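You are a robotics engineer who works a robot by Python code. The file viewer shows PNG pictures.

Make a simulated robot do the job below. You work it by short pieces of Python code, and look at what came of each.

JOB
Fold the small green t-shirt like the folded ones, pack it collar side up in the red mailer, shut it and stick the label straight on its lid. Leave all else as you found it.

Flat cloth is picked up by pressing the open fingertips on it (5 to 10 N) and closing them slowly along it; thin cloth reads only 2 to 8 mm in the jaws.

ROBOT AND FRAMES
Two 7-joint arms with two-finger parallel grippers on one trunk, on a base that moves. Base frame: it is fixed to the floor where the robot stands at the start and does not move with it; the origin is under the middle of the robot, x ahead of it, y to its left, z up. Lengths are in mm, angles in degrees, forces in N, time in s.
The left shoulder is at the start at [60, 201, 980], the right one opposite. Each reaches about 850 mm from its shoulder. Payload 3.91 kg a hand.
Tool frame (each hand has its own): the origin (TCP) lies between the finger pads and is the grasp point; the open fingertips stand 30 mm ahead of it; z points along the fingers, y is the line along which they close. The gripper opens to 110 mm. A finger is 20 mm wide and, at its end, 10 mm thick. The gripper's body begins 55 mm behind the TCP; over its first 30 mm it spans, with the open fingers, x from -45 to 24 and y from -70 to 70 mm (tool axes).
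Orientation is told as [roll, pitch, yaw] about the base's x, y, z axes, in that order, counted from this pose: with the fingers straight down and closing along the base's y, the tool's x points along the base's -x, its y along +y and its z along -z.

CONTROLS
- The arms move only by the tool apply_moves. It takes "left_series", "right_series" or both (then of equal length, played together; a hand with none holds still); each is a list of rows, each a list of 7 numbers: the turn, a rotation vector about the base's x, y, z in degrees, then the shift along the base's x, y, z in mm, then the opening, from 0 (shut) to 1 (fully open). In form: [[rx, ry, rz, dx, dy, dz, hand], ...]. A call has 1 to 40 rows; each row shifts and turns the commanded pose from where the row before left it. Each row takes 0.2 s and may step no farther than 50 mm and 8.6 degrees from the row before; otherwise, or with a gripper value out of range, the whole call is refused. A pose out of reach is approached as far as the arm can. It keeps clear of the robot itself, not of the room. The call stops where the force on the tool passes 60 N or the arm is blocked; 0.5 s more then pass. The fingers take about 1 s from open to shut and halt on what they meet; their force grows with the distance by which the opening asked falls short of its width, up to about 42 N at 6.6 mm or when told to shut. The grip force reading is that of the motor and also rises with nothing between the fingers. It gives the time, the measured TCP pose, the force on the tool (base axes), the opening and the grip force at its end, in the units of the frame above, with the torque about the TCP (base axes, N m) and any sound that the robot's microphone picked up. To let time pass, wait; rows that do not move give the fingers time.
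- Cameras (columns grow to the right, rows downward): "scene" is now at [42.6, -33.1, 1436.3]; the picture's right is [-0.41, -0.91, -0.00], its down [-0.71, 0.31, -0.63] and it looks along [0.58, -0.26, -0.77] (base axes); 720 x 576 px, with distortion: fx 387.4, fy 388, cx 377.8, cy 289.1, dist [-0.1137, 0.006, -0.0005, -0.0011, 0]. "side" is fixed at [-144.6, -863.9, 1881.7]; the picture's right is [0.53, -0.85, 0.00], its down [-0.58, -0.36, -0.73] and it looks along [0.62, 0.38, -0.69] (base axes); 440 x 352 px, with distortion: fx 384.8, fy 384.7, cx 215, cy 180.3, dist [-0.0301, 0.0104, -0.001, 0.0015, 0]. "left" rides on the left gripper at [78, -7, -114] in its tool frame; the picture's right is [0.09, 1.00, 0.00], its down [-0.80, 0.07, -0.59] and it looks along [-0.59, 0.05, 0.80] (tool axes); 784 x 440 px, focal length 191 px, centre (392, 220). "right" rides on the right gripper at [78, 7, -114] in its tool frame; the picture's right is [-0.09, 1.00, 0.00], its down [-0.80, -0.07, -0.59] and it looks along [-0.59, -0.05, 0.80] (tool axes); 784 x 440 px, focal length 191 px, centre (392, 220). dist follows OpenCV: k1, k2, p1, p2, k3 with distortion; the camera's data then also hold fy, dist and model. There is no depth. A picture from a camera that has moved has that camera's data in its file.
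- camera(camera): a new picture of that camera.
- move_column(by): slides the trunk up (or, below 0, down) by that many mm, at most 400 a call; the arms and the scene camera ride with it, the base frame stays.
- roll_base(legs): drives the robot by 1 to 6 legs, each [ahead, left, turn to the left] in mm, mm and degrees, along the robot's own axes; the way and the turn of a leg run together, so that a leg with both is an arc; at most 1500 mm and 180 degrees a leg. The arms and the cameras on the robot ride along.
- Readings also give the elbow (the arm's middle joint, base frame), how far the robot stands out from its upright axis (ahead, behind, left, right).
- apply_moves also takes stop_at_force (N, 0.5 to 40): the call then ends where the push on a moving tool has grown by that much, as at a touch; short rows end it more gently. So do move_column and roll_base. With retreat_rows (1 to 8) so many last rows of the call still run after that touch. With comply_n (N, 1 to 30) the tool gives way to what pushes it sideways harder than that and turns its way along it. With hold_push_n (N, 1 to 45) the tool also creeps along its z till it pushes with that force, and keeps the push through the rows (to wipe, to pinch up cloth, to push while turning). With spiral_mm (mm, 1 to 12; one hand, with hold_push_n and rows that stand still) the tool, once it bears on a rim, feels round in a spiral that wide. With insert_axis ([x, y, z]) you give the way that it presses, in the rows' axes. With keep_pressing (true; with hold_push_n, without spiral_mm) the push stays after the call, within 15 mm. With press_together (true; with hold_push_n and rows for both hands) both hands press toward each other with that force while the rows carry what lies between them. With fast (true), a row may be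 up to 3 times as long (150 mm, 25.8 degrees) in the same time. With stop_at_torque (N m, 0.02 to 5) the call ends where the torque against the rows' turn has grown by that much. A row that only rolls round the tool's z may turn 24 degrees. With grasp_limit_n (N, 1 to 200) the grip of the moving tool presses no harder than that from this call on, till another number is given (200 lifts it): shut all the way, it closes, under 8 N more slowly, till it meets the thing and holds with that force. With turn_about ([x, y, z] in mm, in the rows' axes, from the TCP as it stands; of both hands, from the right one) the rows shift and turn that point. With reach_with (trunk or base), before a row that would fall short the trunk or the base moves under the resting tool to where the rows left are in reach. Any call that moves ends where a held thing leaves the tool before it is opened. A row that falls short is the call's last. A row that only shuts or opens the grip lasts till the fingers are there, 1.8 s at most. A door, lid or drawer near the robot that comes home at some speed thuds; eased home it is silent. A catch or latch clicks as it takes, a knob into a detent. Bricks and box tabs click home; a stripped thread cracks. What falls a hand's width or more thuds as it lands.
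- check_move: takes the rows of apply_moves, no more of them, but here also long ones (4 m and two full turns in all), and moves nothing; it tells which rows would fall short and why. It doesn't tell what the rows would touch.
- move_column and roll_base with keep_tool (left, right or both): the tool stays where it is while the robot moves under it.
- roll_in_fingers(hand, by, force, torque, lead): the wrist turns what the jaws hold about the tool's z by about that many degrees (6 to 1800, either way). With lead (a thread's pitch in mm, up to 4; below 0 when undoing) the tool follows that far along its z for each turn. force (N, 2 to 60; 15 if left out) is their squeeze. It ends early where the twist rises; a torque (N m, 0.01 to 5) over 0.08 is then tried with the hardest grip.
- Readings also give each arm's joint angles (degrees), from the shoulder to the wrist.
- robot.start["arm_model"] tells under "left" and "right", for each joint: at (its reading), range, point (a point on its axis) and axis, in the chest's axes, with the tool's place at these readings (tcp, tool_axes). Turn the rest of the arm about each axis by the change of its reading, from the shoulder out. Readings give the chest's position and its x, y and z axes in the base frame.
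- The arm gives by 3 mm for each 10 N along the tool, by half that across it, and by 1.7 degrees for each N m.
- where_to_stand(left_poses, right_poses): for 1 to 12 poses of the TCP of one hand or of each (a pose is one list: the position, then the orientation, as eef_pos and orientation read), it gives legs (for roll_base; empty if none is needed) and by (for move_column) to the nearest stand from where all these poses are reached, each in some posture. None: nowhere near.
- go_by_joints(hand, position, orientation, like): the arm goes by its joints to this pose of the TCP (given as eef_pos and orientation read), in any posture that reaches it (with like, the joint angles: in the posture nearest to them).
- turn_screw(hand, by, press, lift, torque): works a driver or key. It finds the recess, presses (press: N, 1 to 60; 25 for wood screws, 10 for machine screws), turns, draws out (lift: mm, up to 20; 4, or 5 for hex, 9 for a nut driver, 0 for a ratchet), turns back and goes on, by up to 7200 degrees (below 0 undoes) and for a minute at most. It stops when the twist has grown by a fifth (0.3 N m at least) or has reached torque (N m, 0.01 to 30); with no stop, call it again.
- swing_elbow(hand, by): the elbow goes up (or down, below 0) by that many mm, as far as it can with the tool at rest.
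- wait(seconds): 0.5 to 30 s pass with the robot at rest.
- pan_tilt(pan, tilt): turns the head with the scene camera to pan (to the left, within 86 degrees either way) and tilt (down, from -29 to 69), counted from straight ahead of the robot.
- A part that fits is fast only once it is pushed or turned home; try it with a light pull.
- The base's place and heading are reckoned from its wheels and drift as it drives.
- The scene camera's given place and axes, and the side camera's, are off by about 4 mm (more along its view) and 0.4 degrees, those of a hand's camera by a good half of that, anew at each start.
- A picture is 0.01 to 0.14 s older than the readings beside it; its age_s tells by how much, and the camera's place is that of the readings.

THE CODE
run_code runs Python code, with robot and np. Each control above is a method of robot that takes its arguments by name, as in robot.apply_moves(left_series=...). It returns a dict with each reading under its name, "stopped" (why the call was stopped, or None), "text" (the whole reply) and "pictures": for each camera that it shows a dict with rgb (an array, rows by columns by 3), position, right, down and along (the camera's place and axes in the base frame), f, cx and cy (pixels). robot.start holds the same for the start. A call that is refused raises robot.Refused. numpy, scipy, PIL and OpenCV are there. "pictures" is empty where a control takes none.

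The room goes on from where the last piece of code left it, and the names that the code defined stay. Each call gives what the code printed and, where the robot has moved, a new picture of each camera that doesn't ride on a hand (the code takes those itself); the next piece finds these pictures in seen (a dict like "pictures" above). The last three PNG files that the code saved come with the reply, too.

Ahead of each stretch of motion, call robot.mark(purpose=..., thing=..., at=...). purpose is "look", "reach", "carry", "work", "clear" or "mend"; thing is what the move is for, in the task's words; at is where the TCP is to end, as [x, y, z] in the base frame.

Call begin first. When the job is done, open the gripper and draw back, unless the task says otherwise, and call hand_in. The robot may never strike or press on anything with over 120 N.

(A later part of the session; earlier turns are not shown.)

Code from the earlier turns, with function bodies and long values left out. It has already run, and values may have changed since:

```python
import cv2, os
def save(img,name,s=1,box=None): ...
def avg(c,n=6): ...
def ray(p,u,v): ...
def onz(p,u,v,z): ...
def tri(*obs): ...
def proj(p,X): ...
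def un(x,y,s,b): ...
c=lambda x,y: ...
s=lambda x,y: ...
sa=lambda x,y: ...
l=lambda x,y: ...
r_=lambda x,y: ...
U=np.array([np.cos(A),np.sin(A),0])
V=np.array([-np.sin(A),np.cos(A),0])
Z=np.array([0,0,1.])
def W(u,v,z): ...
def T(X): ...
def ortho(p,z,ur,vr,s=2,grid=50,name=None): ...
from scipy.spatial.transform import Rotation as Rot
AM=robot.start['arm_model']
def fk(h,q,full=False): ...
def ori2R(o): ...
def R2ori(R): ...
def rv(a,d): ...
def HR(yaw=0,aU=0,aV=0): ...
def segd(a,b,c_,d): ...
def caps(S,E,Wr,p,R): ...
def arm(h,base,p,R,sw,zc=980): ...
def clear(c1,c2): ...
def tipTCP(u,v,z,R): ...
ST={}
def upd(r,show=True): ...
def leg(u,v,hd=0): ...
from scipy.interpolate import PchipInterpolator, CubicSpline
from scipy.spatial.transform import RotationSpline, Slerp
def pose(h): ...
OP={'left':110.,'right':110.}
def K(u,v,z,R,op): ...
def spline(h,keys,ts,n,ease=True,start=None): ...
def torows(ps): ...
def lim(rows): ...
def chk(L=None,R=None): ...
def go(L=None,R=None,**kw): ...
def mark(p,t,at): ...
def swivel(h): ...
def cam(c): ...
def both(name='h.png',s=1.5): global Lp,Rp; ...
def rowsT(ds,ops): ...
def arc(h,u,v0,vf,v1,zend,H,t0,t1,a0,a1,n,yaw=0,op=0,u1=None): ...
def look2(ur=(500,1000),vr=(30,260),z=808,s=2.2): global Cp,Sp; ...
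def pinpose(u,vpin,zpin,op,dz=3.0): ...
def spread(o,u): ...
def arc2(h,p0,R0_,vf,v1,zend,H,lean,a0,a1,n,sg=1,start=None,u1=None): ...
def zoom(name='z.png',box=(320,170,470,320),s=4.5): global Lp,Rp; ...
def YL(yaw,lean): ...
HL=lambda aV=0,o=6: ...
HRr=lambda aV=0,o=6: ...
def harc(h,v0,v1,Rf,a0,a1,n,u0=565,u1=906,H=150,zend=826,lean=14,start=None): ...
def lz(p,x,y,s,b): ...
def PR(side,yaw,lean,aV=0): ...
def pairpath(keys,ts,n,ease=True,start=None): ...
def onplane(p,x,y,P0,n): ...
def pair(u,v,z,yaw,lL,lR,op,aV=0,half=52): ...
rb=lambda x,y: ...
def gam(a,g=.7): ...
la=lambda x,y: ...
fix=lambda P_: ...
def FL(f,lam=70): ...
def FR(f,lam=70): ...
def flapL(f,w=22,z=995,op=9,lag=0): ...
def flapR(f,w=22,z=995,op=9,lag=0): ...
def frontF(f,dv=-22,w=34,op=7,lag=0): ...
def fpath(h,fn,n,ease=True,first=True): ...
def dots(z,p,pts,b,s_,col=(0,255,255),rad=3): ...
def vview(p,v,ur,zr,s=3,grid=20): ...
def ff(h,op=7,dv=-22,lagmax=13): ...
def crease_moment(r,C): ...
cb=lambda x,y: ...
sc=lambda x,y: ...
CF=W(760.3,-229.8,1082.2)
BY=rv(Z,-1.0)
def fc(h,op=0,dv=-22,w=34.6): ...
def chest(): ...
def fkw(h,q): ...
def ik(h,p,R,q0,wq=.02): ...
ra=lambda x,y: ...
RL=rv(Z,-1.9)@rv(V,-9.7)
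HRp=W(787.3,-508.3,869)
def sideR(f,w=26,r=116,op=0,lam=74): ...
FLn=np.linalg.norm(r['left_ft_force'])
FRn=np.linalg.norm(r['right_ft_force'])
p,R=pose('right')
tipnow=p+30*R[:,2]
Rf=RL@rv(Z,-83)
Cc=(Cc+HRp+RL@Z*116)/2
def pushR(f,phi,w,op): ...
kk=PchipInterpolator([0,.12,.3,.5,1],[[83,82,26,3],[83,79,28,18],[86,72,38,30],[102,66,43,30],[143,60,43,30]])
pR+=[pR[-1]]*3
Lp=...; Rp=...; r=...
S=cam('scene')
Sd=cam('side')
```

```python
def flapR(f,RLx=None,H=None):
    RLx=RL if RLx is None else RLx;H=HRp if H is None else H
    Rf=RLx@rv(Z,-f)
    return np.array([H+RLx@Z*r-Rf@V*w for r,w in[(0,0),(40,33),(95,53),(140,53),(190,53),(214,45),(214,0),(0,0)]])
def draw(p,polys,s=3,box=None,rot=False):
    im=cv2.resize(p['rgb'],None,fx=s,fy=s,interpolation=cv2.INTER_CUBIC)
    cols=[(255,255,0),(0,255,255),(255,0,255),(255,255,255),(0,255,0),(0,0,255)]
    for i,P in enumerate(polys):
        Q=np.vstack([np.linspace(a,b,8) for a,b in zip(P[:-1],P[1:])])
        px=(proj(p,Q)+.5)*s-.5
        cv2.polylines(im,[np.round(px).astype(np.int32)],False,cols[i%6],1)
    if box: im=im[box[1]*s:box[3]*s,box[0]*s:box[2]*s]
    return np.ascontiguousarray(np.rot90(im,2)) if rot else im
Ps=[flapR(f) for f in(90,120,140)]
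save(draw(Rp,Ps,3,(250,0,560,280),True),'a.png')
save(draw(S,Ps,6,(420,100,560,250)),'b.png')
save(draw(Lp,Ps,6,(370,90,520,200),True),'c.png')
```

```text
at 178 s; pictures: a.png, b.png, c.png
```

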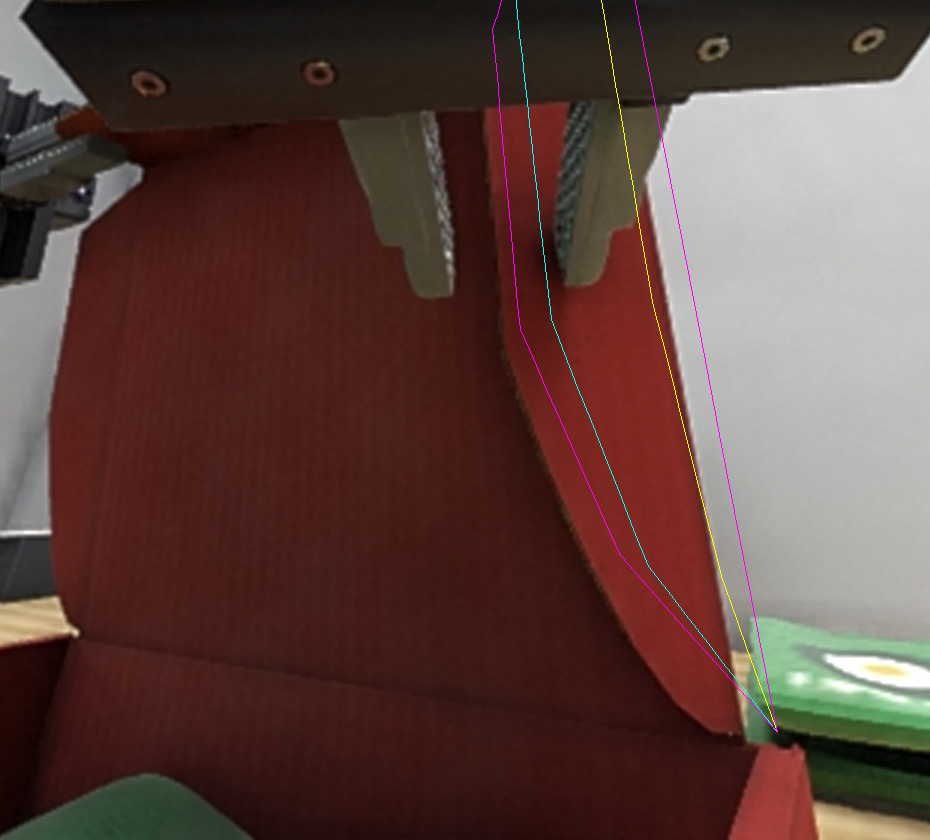

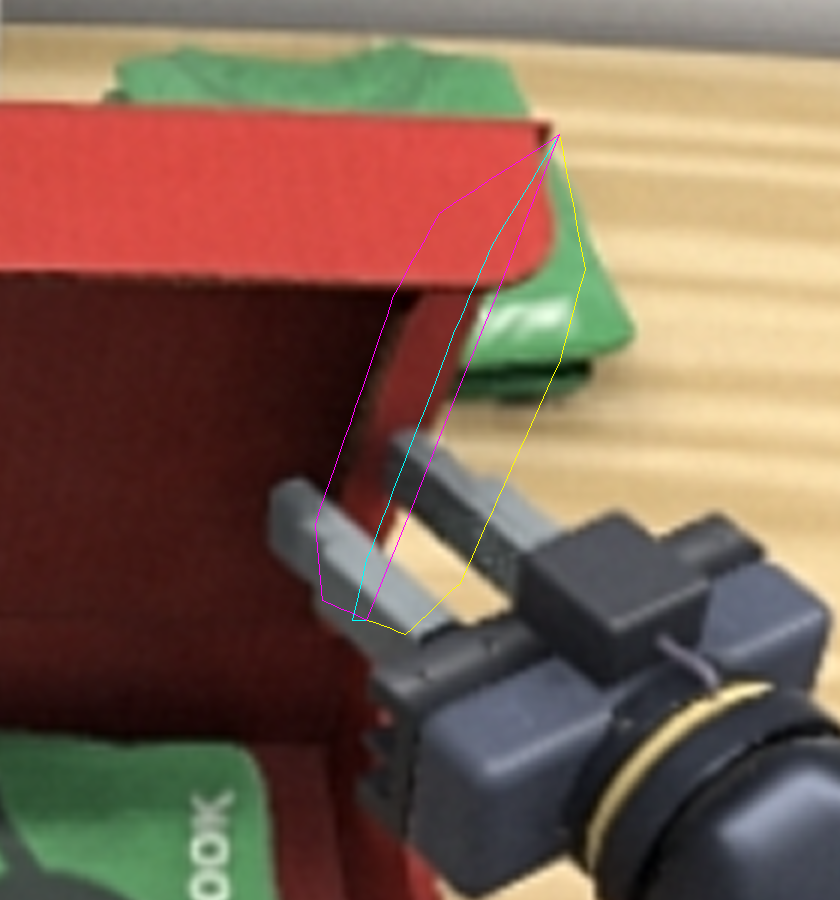

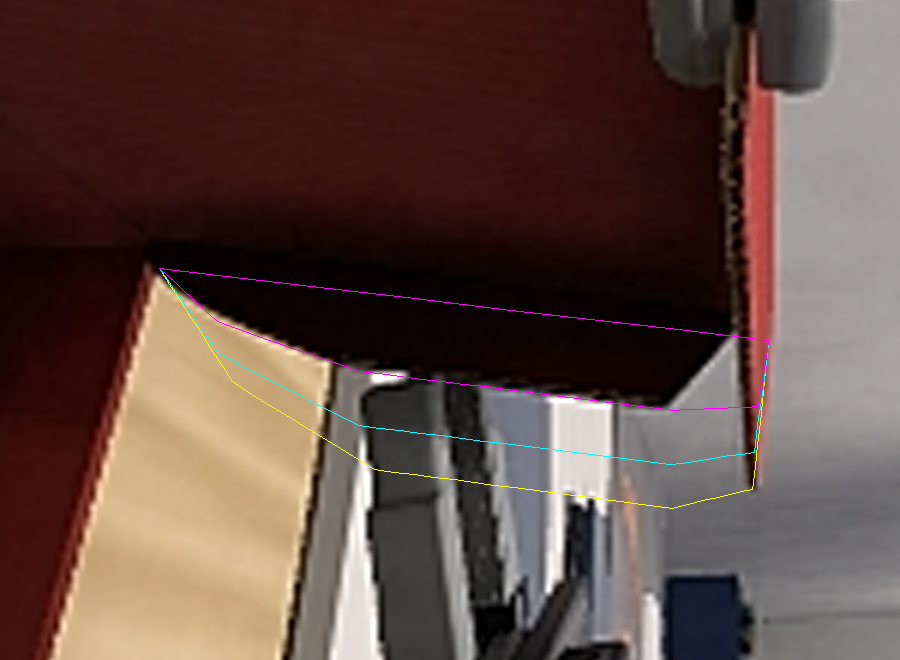

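```python
print(T(ST['right_ft_force']),T(ST['left_ft_force']),T(ST['left_ft_torque']))
S=avg('scene',4)
ortho(S,865,(530,860),(-580,-160),3,50,'o.png')
```

```text
[-1.8 -3.8 -3.3] [0.4 2.5 3.4] [-0.  -0.1  0.2]
at 178 s; pictures: o.png
```

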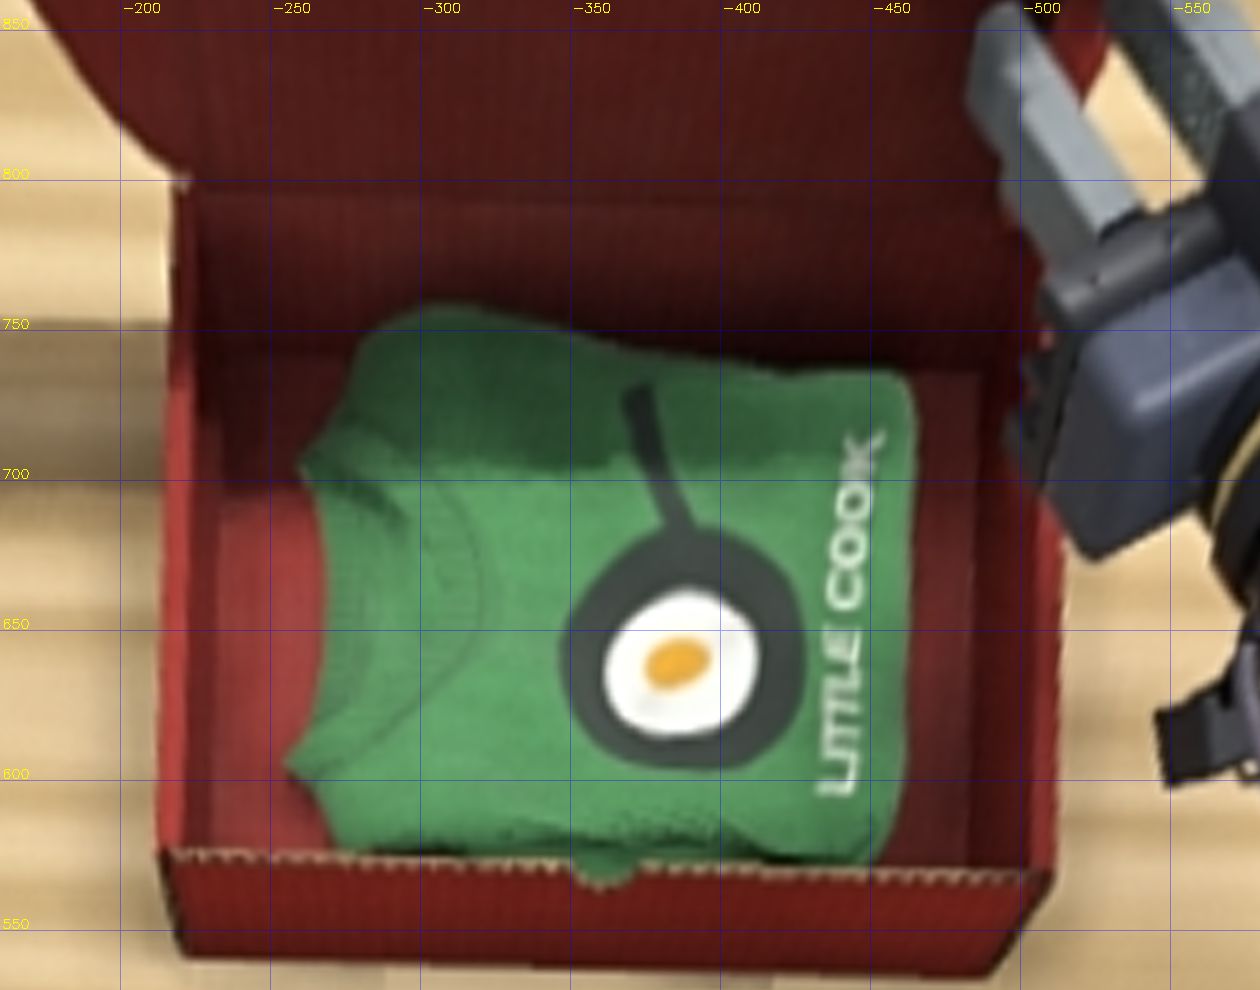

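```python
byaw=-1.3
BY=rv(Z,byaw)
HM=W(792,-367.5,868)   # hinge middle
def lidR(th): return BY@rv(V,-(90-th))
def vblock(h,th,al,w,f=96,r=172,back=0,camtop=True,op=None,a=None):
    "straddle a side edge: one fingertip on the lid's outside, one on the flap"
    sg=1 if h=='left' else -1
    Rl=lidR(th);n=Rl@U;s=sg*(Rl@V);e=Rl@Z
    C=HM+e*r+s*138+n*1.5
    Pf=C-n*w*np.sin(np.radians(f))+s*w*np.cos(np.radians(f))
    ca,sa=np.cos(np.radians(al)),np.sin(np.radians(al))
    c=n*ca-s*sa;d=-s*ca-n*sa
    o=w*np.sin(np.radians(f))/ca
    Pl=Pf+c*o
    R=Rl@rv(Z,-sg*al)@HR(sg*90 if camtop else -sg*90,-sg*90)
    o2=o if op is None else op
    return K(*T((Pf+Pl)/2-d*back),R,o2)
for h,w,al in(('right',20,35),('left',45,25)):
  for ct in(True,False):
    q=np.array(ST[h+'_joint angles'],float)
    if h=='right' and ct: q[6]+=180
    print(h,'camtop',ct)
    for th in(80,65,50,35,25):
        p,R,o=vblock(h,th,al,w,camtop=ct)
        for i in range(2): q,e=ik(h,p,R,q)
        print(th,T(p+30*R[:,2]),'x',T(R[:,0]),'op',round(o,1),q,round(e,1),'elb',T(fkw(h,q)[2][3]))
```

```text
right camtop True
80 [ 750.9 -495.5 1035.9] x [-0.2  0.   1. ] op 24.3 [ 32.1  71.9  74.9  36.5   0.  115.   85.9] 35.0 elb [ 527.7 -696.  1018.9]
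65 [ 708.8 -494.6 1020.3] x [-0.4  0.   0.9] op 24.3 [ 35.   65.   66.8  45.4  -0.  115.   66.8] 8.6 elb [ 506.2 -713.5 1053. ]
50 [ 672.1 -493.8  994.3] x [-0.6  0.   0.8] op 24.3 [ 44.5  60.6  71.1  61.9  -6.7 105.6  52.6] 0.0 elb [ 465.4 -749.7 1064.2]
35 [ 643.4 -493.1  959.7] x [-0.8  0.   0.6] op 24.3 [ 55.3  58.4  76.3  78.1 -13.2  93.1  40. ] 0.0 elb [ 418.9 -781.6 1064.5]
25 [ 629.7 -492.8  933. ] x [-0.9  0.   0.4] op 24.3 [ 61.9  58.6  79.4  87.1 -17.9  84.9  32.3] 0.0 elb [ 390.7 -797.8 1057.5]
right camtop False
80 [ 750.9 -495.5 1035.9] x [ 0.2 -0.  -1. ] op 24.3 [ 32.1  71.9  74.9  36.4  -0.  115.  -94.1] 35.0 elb [ 527.7 -696.  1018.9]
65 [ 708.8 -494.6 1020.3] x [ 0.4 -0.  -0.9] op 24.3 [  35.    65.    66.8   45.4   -0.   115.  -113.2] 8.6 elb [ 506.2 -713.5 1053. ]
50 [ 672.1 -493.8  994.3] x [ 0.6 -0.  -0.8] op 24.3 [  44.5   60.6   71.1   61.9   -6.7  105.6 -127.4] 0.0 elb [ 465.4 -749.6 1064.2]
35 [ 643.4 -493.1  959.7] x [ 0.8 -0.  -0.6] op 24.3 [  55.3   58.4   76.3   78.1  -13.2   93.1 -140. ] 0.0 elb [ 418.9 -781.6 1064.5]
25 [ 629.7 -492.8  933. ] x [ 0.9 -0.  -0.4] op 24.3 [  61.9   58.6   79.3   87.1  -17.9   84.9 -147.7] 0.0 elb [ 390.7 -797.8 1057.5]
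left camtop True
80 [ 744.4 -243.5 1033.8] x [-0.2  0.   1. ] op 49.4 [  9.   58.9  13.7  47.7  48.1 107.   64.8] 0.0 elb [ 546.8    5.7 1126.9]
65 [ 703.2 -242.6 1015.1] x [-0.4  0.   0.9] op 49.4 [11.2 49.2 14.2 65.4 42.5 98.  44. ] 0.0 elb [ 512.3   26.3 1168.3]
50 [ 668.3 -241.8  986.3] x [-0.6  0.   0.8] op 49.4 [14.1 42.3 15.3 80.  38.7 87.8 24.8] 0.0 elb [ 481.9   41.7 1194.1]
35 [ 642.  -241.2  949.6] x [-0.8  0.   0.6] op 49.4 [17.6 38.  16.7 92.1 36.8 76.6  5.7] 0.0 elb [ 460.    54.6 1206.6]
25 [ 630.1 -240.9  921.8] x [-0.9  0.   0.4] op 49.4 [20.4 37.  18.  98.9 36.7 68.7 -7.3] 0.0 elb [ 452.1   63.4 1207.4]
left camtop False
80 [ 744.4 -243.5 1033.8] x [ 0.2 -0.  -1. ] op 49.4 [  17.8   62.7   38.5   47.7   29.8  101.1 -107.7] 0.0 elb [ 547.2   42.7 1092.4]
65 [ 703.2 -242.6 1015.1] x [ 0.4 -0.  -0.9] op 49.4 [  24.    54.5   40.9   65.3   25.    91.2 -125.7] 0.0 elb [ 513.1   76.  1123.8]
50 [ 668.3 -241.8  986.3] x [ 0.6 -0.  -0.8] op 49.4 [  30.3   49.    43.9   79.9   21.1   80.6 -142.6] 0.0 elb [ 481.8  100.9 1142.4]
35 [ 642.  -241.2  949.6] x [ 0.8 -0.  -0.6] op 49.4 [  36.8   46.2   47.1   92.1   17.6   69.  -159. ] 0.0 elb [ 457.2  121.5 1147.8]
25 [ 630.1 -240.9  921.8] x [ 0.9 -0.  -0.4] op 49.4 [  41.    46.2   49.1   98.8   15.1   60.9 -169.6] 0.0 elb [ 446.1  134.7 1143. ]
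at 178 s; pictures: none, as the robot has not moved
```

```python
def track(h,ps,q=None,every=1,show=True):
    q=np.array(ST[h+'_joint angles'],float) if q is None else np.array(q,float)
    for i,(p,R,o) in enumerate(ps):
        q,e=ik(h,p,R,q)
        if show and (i%every==0 or i==len(ps)-1): print(i,T(p+30*R[:,2]),'op',round(o,1),np.round(q),round(e,1),'elb',np.round(T(fkw(h,q)[2][3])))
    return q
for al in(8,15):
    print('right',al)
    track('right',[vblock('right',th,al,35,f=108,r=165,camtop=False) for th in(80,80,65,50,35,25)])
def sideL(f,w=28,r=130,op=0,lam=80,th=80,camtop=True):
    Rl=lidR(th);Rf=Rl@rv(Z,f);return K(*T(HM+Rl@V*136.5+Rl@Z*r+Rf@V*w),Rf@HR(90 if camtop else -90,-lam),op)
for lam in(90,75):
    print('left',lam)
    track('left',[sideL(f,lam=lam) for f in(0,0,15,30,45,60,70,80,90,100,110)],q=[9,58.9,13.7,47.7,48.1,107,64.8])
```

```text
right 8
0 [ 745.6 -491.3 1027.9] op 33.6 [  11.   50.  -20.   59.   72.  115. -129.] 0.0 elb [ 511. -619. 1166.]
1 [ 745.6 -491.3 1027.9] op 33.6 [  11.   50.  -20.   59.   72.  115. -129.] 0.0 elb [ 511. -619. 1166.]
2 [ 705.7 -490.4 1011.1] op 33.6 [  10.   44.  -21.   72.   66.  112. -152.] 0.0 elb [ 487. -622. 1193.]
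3 [ 671.5 -489.6  984.7] op 33.6 [  18.   39.  -10.   82.   57.  104. -172.] 0.0 elb [ 460. -650. 1202.]
4 [ 645.4 -489.   950.2] op 33.6 [  58.   47.   47.   90.   27.   80. -172.] 0.0 elb [ 388. -774. 1123.]
5 [ 633.3 -488.8  924. ] op 33.6 [  69.   59.   64.   93.   10.   73. -172.] 0.0 elb [ 360. -811. 1053.]
right 15
0 [ 745.7 -489.2 1027.9] op 34.5 [  18.   53.   -2.   50.   59.  115. -122.] 0.1 elb [ 514. -646. 1141.]
1 [ 745.7 -489.2 1027.9] op 34.5 [  18.   53.   -2.   50.   59.  115. -122.] 0.0 elb [ 514. -646. 1140.]
2 [ 705.8 -488.3 1011.1] op 34.5 [  19.   45.   -2.   65.   53.  109. -145.] 0.0 elb [ 483. -654. 1176.]
3 [ 671.6 -487.5  984.7] op 34.5 [  21.   40.   -1.   77.   48.  103. -167.] 0.0 elb [ 458. -662. 1196.]
4 [ 645.4 -486.9  950.2] op 34.5 [  50.   43.   40.   87.   26.   84. -172.] 0.0 elb [ 403. -750. 1149.]
5 [ 633.3 -486.7  924. ] op 34.5 [  64.   53.   60.   92.   10.   75. -172.] 0.0 elb [ 373. -796. 1087.]
left 90
0 [ 773.2 -202.5  996. ] op 0 [19. 51. 11. 70. 59. 87. 50.] 0.0 elb [ 508.   57. 1151.]
1 [ 773.2 -202.5  996. ] op 0 [19. 51. 11. 70. 59. 87. 50.] 0.0 elb [ 508.   57. 1151.]
2 [ 766.  -203.3  994.8] op 0 [22. 43. 12. 88. 71. 73. 38.] 0.0 elb [ 474.   71. 1182.]
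3 [ 759.3 -206.   993.6] op 0 [ 24.  37.  13. 104.  90.  64.  21.] 0.0 elb [ 449.   74. 1202.]
4 [ 753.5 -210.3  992.6] op 0 [ 21.  35.  14. 117. 115.  62.   1.] 0.0 elb [ 442.   65. 1215.]
5 [ 749.  -216.   991.8] op 0 [ 14.  36.  14. 127. 143.  69. -18.] 0.0 elb [ 453.   43. 1219.]
6 [ 746.8 -220.4  991.5] op 0 [  8.  39.  16. 130. 161.  77. -28.] 0.0 elb [ 471.   23. 1215.]
7 [ 745.5 -225.   991.2] op 0 [ 42.  79.  70. 130. 164.  78. -87.] 0.2 elb [510. 133. 963.]
8 [ 745.  -229.9  991.2] op 0 [ 33.  84.  69. 128. 164.  94. -91.] 0.0 elb [545.  86. 949.]
9 [ 745.3 -234.8  991.2] op 0 [ 24.  88.  70. 123. 163. 108. -93.] 0.0 elb [569.  37. 942.]
10 [ 746.4 -239.5  991.5] op 0 [  19.   99.   76.  116.  152.  115. -104.] 0.0 elb [576. -14. 889.]
left 75
0 [ 773.2 -202.5  996. ] op 0 [14. 43.  7. 72. 51. 80. 56.] 0.0 elb [ 486.   40. 1190.]
1 [ 773.2 -202.5  996. ] op 0 [14. 43.  7. 72. 51. 80. 56.] 0.0 elb [ 486.   40. 1190.]
2 [ 766.  -203.3  994.8] op 0 [16. 35.  7. 90. 63. 64. 48.] 0.0 elb [ 447.   50. 1220.]
3 [ 759.3 -206.   993.6] op 0 [ 17.  28.   9. 105.  82.  51.  34.] 0.0 elb [ 415.   50. 1241.]
4 [ 753.5 -210.3  992.6] op 0 [ 12.  24.   8. 118. 113.  44.  13.] 0.0 elb [ 398.   38. 1257.]
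5 [ 749.  -216.   991.8] op 0 [  0.  24.   3. 127. 149.  48. -10.] 0.0 elb [ 398.   11. 1269.]
6 [ 746.8 -220.4  991.5] op 0 [-56.  39. -55. 130. 164.  60.  14.] 0.2 elb [ 378. -169. 1286.]
7 [ 745.5 -225.   991.2] op 0 [ -75.  118. -109.  131.  164.   67.  108.] 1.6 elb [ 335. -420.  929.]
8 [ 745.  -229.9  991.2] op 0 [ -84.  118. -105.  128.  157.   48.  115.] 0.0 elb [ 288. -428.  932.]
9 [ 745.3 -234.8  991.2] op 0 [-91. 112. -98. 123. 148.  27. 121.] 0.0 elb [ 252. -432.  968.]
10 [ 746.4 -239.5  991.5] op 0 [-94. 100. -89. 116. 144.   4. 120.] 0.0 elb [ 235. -427. 1035.]
at 178 s; pictures: none, as the robot has not moved
```

```python
def hold(h,n,op=None): return [(*pose(h),OP[h] if op is None else op)]*(n+1)
def cat(*ps):
    out=list(ps[0])
    for p in ps[1:]: out+=list(p[1:])
    return out
def pad(ps,n): return ps+[ps[-1]]*(n+1-len(ps))
hovR=vblock('right',84,0,28,f=110,r=165,camtop=False,back=46,op=50)
keysR=[pushR(120,58,43,30),pushR(95,52,43,32),pushR(70,44,46,36),K(738,-556,1005,lidR(82)@rv(Z,-22)@HR(90,84),44),hovR]
PR=spline('right',keysR,[1,2,3,4.2,5.6],20)
pl,Rl0=pose('left');tl=T(pl+30*Rl0[:,2])
preL=sideL(0,w=86,r=160,op=26,lam=90,th=85)
Rmid=Slerp([0,1],Rot.from_matrix([Rl0,preL[1]]))([.08,.5]).as_matrix()
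L1=hold('left',8)+[(pl,Rl0,12),(pl,Rl0,24),(pl,Rl0,24),(pl,Rl0,24)]
L2=spline('left',[K(tl[0],tl[1]+45,tl[2]+2,Rmid[0],26),K(748,-152,1060,Rmid[1],26),preL],[1,2.3,3.6],18,start=(pl,Rl0,24))
PL=cat(L1,L2);n=len(PL)-1;PR=pad(PR,n)
print(n);r=chk(PL,PR)
q=track('right',PR[:21],every=4)
track('right',[vblock('right',th,al,28,f=110,r=165,camtop=False) for th,al in((90,0),(85,3),(80,5),(65,5),(50,5),(35,5),(27,5),(22,45),(20,80))],q=q)
q=track('left',PL[12:],every=4)
track('left',[sideL(f,r=160,lam=90,th=th) for f,th in((0,90),(15,88),(30,85),(45,82),(60,80),(66,80))],q=q)
```

```text
30
L (np.float64(12.4), np.float64(8.3))
R (np.float64(23.4), np.float64(6.5))
every row is in reach
0 [ 735.1 -463.7  976.4] op 30.0 [ -39.   34.  -61.  129.  134.   69. -158.] 0.0 elb [ 403. -483. 1283.]
4 [ 724.2 -470.8  976.4] op 30.0 [ -37.   33.  -62.  130.  128.   72. -158.] 0.0 elb [ 404. -493. 1284.]
8 [ 715.  -492.8  975.1] op 32.7 [ -29.   33.  -64.  125.  114.   79. -155.] 0.0 elb [ 416. -512. 1277.]
12 [ 718.2 -527.8  981.7] op 38.9 [ -14.   38.  -61.  108.   99.   96. -148.] 0.0 elb [ 458. -541. 1247.]
16 [ 746.7 -555.3 1015.4] op 46.2 [   3.   47.  -49.   76.   91.  115. -134.] 0.0 elb [ 504. -588. 1191.]
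20 [ 759.2 -541.2 1030.9] op 50.0 [  16.   50.  -22.   57.   77.  115. -123.] 0.0 elb [ 505. -639. 1160.]
0 [ 777.4 -495.6 1033. ] op 26.3 [  11.   50.  -22.   58.   78.  110. -117.] 0.0 elb [ 512. -618. 1165.]
1 [ 763.1 -494.6 1031.4] op 26.3 [  11.   50.  -21.   59.   76.  112. -123.] 0.0 elb [ 511. -618. 1166.]
2 [ 749.  -493.8 1028.5] op 26.4 [  10.   49.  -22.   61.   74.  113. -130.] 0.0 elb [ 507. -618. 1171.]
3 [ 708.8 -492.9 1012.6] op 26.4 [  10.   44.  -22.   74.   69.  111. -153.] 0.0 elb [ 485. -622. 1195.]
4 [ 674.2 -492.1  986.9] op 26.4 [  21.   39.   -8.   83.   58.  102. -172.] 0.0 elb [ 455. -659. 1200.]
5 [ 647.3 -491.5  953.1] op 26.4 [  60.   49.   49.   91.   27.   79. -172.] 0.0 elb [ 382. -781. 1113.]
6 [ 636.8 -491.3  932.5] op 26.4 [  69.   58.   63.   93.   14.   74. -172.] 0.0 elb [ 359. -810. 1055.]
7 [ 632.1 -479.2  919. ] op 37.2 [  49.   43.   57.   88.   -8.   80. -161.] 0.0 elb [ 406. -748. 1151.]
8 [ 631.8 -417.7  913.5] op 151.5 [  19.   42.   48.   85.  -29.   88. -140.] 0.0 elb [ 472. -653. 1189.]
0 [ 726.7 -249.2 1076.2] op 24 [ 25.  39.  30.  83.  55.  73. -31.] 0.0 elb [ 455.   77. 1195.]
4 [ 726.7 -219.6 1078.2] op 25.3 [ 27.  38.  28.  82.  54.  78. -26.] 0.0 elb [ 448.   84. 1196.]
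8 [ 732.5 -176.6 1073.3] op 26.0 [28. 39. 24. 77. 54. 85. -6.] 0.0 elb [ 448.   89. 1191.]
12 [ 752.1 -150.2 1056.3] op 26.0 [27. 43. 19. 70. 54. 90. 23.] 0.0 elb [ 467.   87. 1174.]
16 [ 777.3 -144.9 1032.9] op 26.0 [24. 49. 14. 62. 56. 93. 56.] 0.0 elb [ 494.   77. 1152.]
18 [ 783.1 -144.7 1027.4] op 26.0 [23. 50. 13. 60. 56. 94. 63.] 0.0 elb [ 500.   75. 1146.]
0 [ 795.7 -203.  1028. ] op 0 [18. 52. 14. 62. 58. 88. 67.] 0.0 elb [ 514.   52. 1148.]
1 [ 782.9 -203.7 1027.6] op 0 [21. 41. 14. 84. 68. 71. 53.] 0.0 elb [ 467.   66. 1192.]
2 [ 767.8 -206.2 1026.2] op 0 [ 23.  33.  15. 102.  87.  59.  34.] 0.0 elb [ 430.   68. 1221.]
3 [ 753.7 -210.3 1023.7] op 0 [ 20.  29.  14. 118. 115.  57.   8.] 0.0 elb [ 415.   58. 1237.]
4 [ 743.8 -215.9 1021.4] op 0 [ 12.  30.  14. 128. 145.  65. -15.] 0.0 elb [ 425.   37. 1242.]
5 [ 742.4 -218.4 1021.1] op 0 [  8.  31.  15. 130. 156.  70. -22.] 0.0 elb [ 434.   26. 1242.]
at 178 s; pictures: scene, side
```

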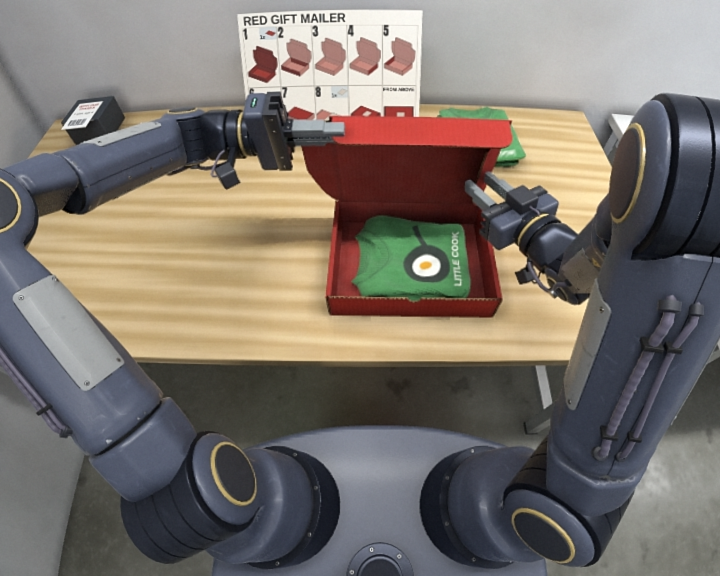

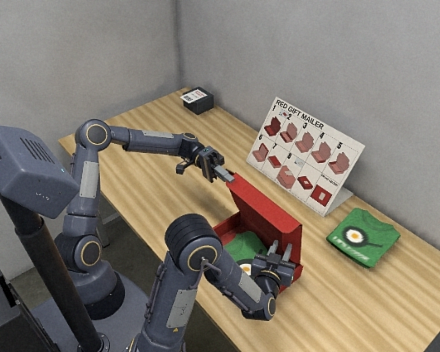

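```python
hovR=vblock('right',84,0,28,f=110,r=165,camtop=True,back=46,op=50)
def rollR(phi,lam,rho,th=82): return lidR(th)@rv(Z,-phi)@HR(90,lam)@rv(Z,rho)
PA=spline('right',[pushR(120,58,43,30),pushR(95,52,43,32),pushR(72,46,46,36),K(716,-545,985,rollR(36,78,14),40),K(728,-562,1005,rollR(24,84,72),44),K(748,-556,1022,rollR(10,88,130),48),hovR],[3,6,9,12,19,26,32.3],35,ease=.07)
PR=PA
L1=hold('left',10)+[(pl,Rl0,12),(pl,Rl0,24),(pl,Rl0,24),(pl,Rl0,24)]
L2=spline('left',[K(tl[0],tl[1]+45,tl[2]+2,Rmid[0],26),K(748,-152,1060,Rmid[1],26),preL],[1,2.3,3.6],21,start=(pl,Rl0,24))
PL=cat(L1,L2);print(len(PL),len(PR))
r=chk(PL,PR)
q=track('right',PR,every=4)
track('right',[vblock('right',th,al,28,f=110,r=165,camtop=True) for th,al in((90,0),(85,3),(80,5),(65,5),(50,5),(35,5),(27,5),(22,45))],q=q)
```

```text
36 36
L (np.float64(10.4), np.float64(6.9))
R (np.float64(17.2), np.float64(8.3))
every row is in reach
0 [ 735.1 -463.7  976.4] op 30.0 [ -39.   34.  -61.  129.  134.   69. -158.] 0.0 elb [ 403. -483. 1283.]
4 [ 723.8 -471.2  976.4] op 30.0 [ -36.   33.  -62.  130.  128.   72. -158.] 0.0 elb [ 404. -494. 1283.]
8 [ 714.6 -493.9  975.1] op 33.0 [ -29.   33.  -64.  125.  114.   79. -155.] 0.0 elb [ 417. -513. 1276.]
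12 [ 713.9 -530.7  979.6] op 38.3 [ -17.   36.  -63.  112.  100.   91. -141.] 0.0 elb [ 445. -539. 1257.]
16 [ 720.  -555.1  993.1] op 41.5 [  -8.   39.  -59.   99.   93.  102. -108.] 0.0 elb [ 467. -561. 1236.]
20 [ 727.2 -561.9 1004. ] op 43.8 [ -2.  42. -55.  90.  93. 109. -73.] 0.0 elb [ 484. -577. 1217.]
24 [ 738.2 -560.  1014.5] op 46.0 [  1.  46. -52.  79.  91. 114. -35.] 0.0 elb [ 498. -583. 1200.]
28 [ 749.2 -555.2 1023. ] op 48.2 [  8.  47. -39.  69.  86. 115.   2.] 0.0 elb [ 501. -611. 1184.]
32 [ 756.6 -546.5 1028.9] op 49.4 [ 13.  49. -28.  60.  80. 115.  40.] 0.0 elb [ 503. -629. 1169.]
35 [ 759.2 -541.2 1030.9] op 50.0 [ 16.  50. -22.  57.  77. 115.  57.] 0.0 elb [ 505. -639. 1160.]
0 [ 777.4 -495.6 1033. ] op 26.3 [ 11.  50. -22.  58.  78. 110.  63.] 0.0 elb [ 512. -618. 1165.]
1 [ 763.1 -494.6 1031.4] op 26.3 [ 11.  50. -21.  59.  76. 112.  57.] 0.0 elb [ 511. -618. 1166.]
2 [ 749.  -493.8 1028.5] op 26.4 [ 10.  49. -22.  61.  74. 113.  50.] 0.0 elb [ 507. -618. 1171.]
3 [ 708.8 -492.9 1012.6] op 26.4 [ 10.  44. -22.  74.  69. 111.  27.] 0.0 elb [ 485. -622. 1195.]
4 [ 674.2 -492.1  986.9] op 26.4 [ 12.  40. -22.  83.  64. 108.   5.] 0.0 elb [ 471. -628. 1206.]
5 [ 647.3 -491.5  953.1] op 26.4 [ 14.  40. -21.  91.  60. 104. -17.] 0.0 elb [ 467. -637. 1204.]
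6 [ 636.8 -491.3  932.5] op 26.4 [ 16.  41. -20.  93.  59. 102. -29.] 0.0 elb [ 469. -643. 1198.]
7 [ 632.1 -479.2  919. ] op 37.2 [ -5.  33. -27.  88.  33.  89. -17.] 0.0 elb [ 442. -581. 1250.]
at 178 s; pictures: scene, side
```

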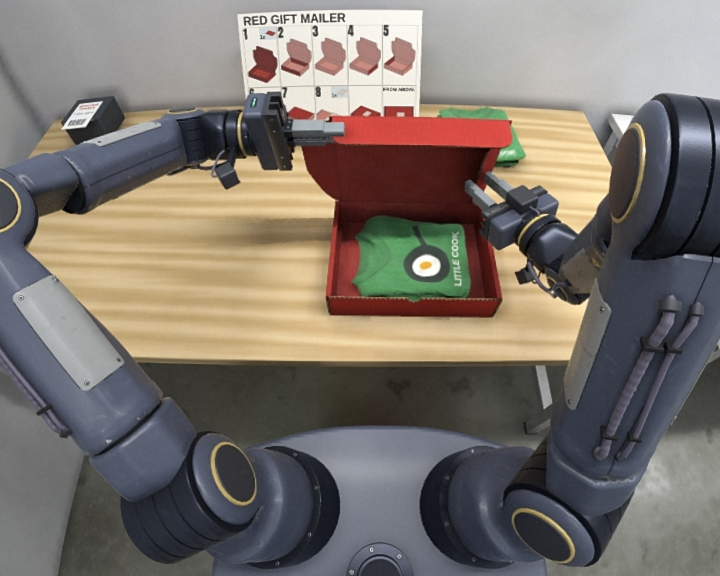

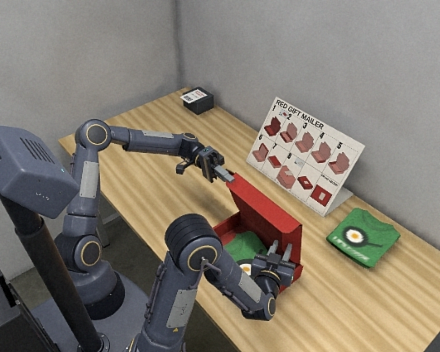

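```python
mark('reach',"the mailer lid's left side flap",preL[0])
r=go(PL,PR,grasp_limit_n=200)
both()
S=avg('scene',3);save(S['rgb'],'s.png',4,(240,70,580,330))
```

```text
t 185.3 stopped None base [91.4, -345.7, -19.6] chest [93.2, -346.4, 979.1]
left T [ 783.  -116.9 1026.5] tip [ 782.3 -146.9 1026.6] ori [-93.3, 85.1, -23.6] F [-0.3 -0.3 -0.1] open 23.8 grip 0.0 q [23.7, 49.9, 13.4, 61.6, 56.4, 93.9, 62.0] elb [ 498.    74.2 1148. ]
right T [ 759.7 -569.8 1030.7] tip [ 760.4 -539.8 1030.7] ori [90.6, 83.9, -19.7] F [ 0.8 -0.2 -2.1] open 49.9 grip 0.1 q [23.6, 47.9, -4.0, 57.7, 65.5, 107.9, 58.8] elb [ 485.4 -672.6 1158. ]
  >> ["left joints allow a turn about the tool's z of: [280.0, -110.0]", "right joints allow a turn about the tool's z of: [110.0, -240.0]"]
at 185 s; pictures: scene, side, h.png, s.png
```

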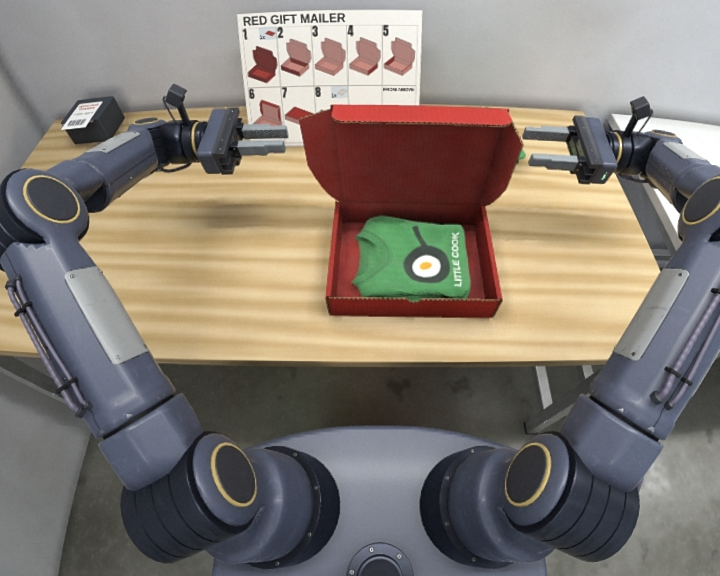

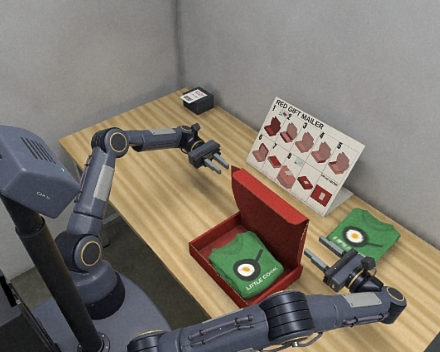

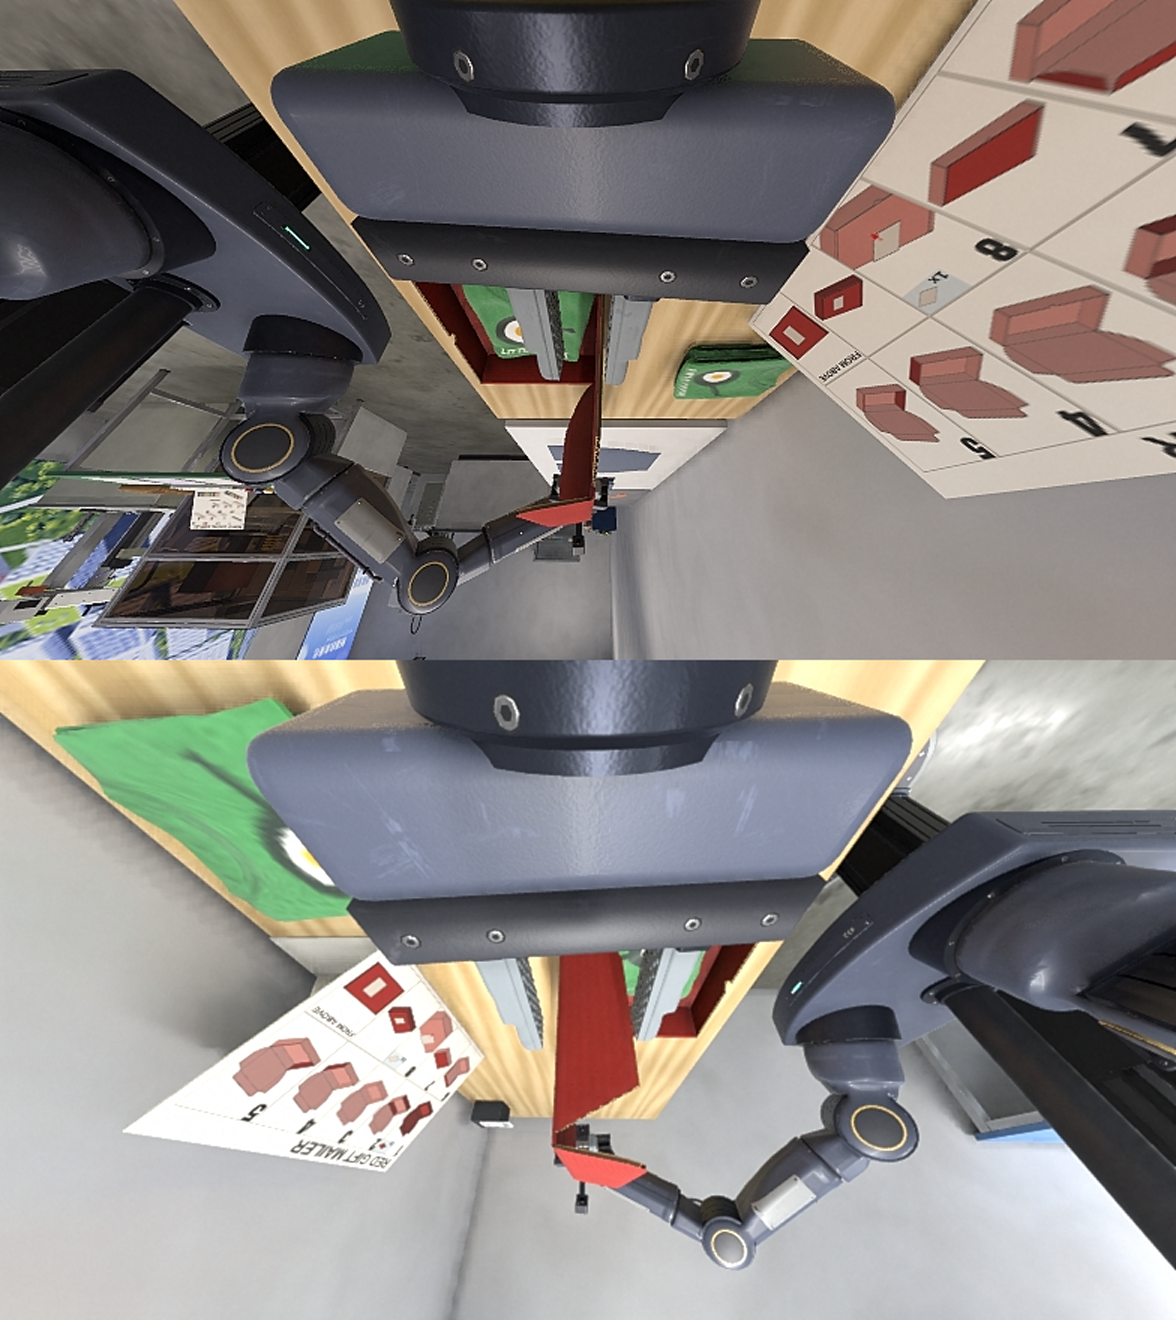

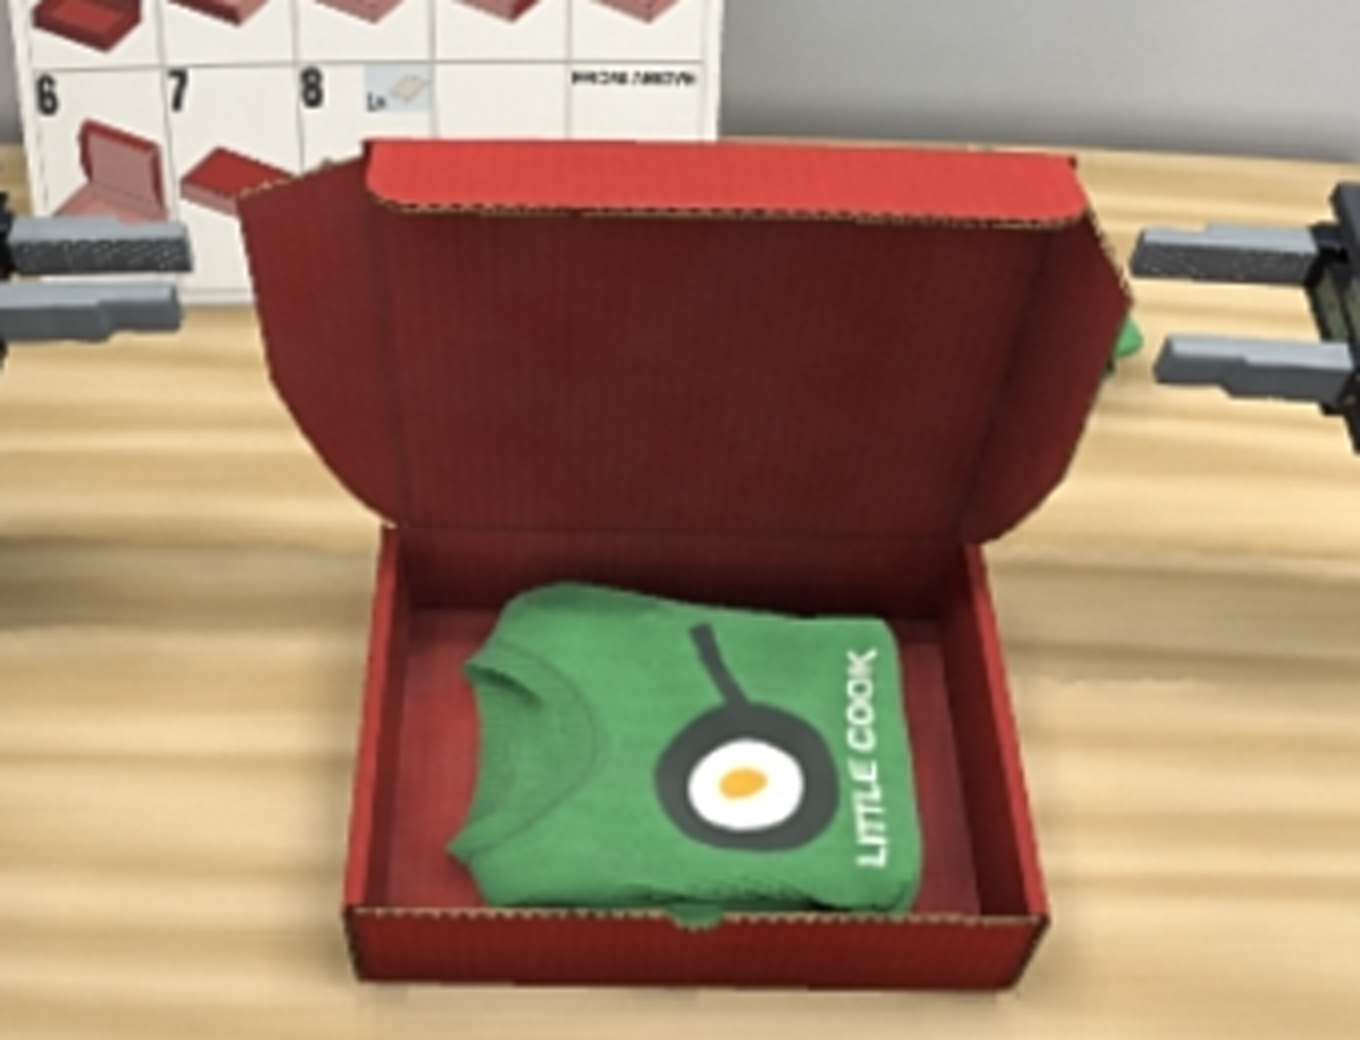

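```python
Lp=avg('left',3);Rp=avg('right',3)
save(gam(Lp['rgb'],.7) if False else Lp['rgb'],'a.png',6,(340,70,500,260))
save(Rp['rgb'],'b.png',6,(300,70,460,260))
ortho(S,865,(540,830),(-560,-180),3,50,'o.png')
```

```text
at 185 s; pictures: a.png, b.png, o.png
```

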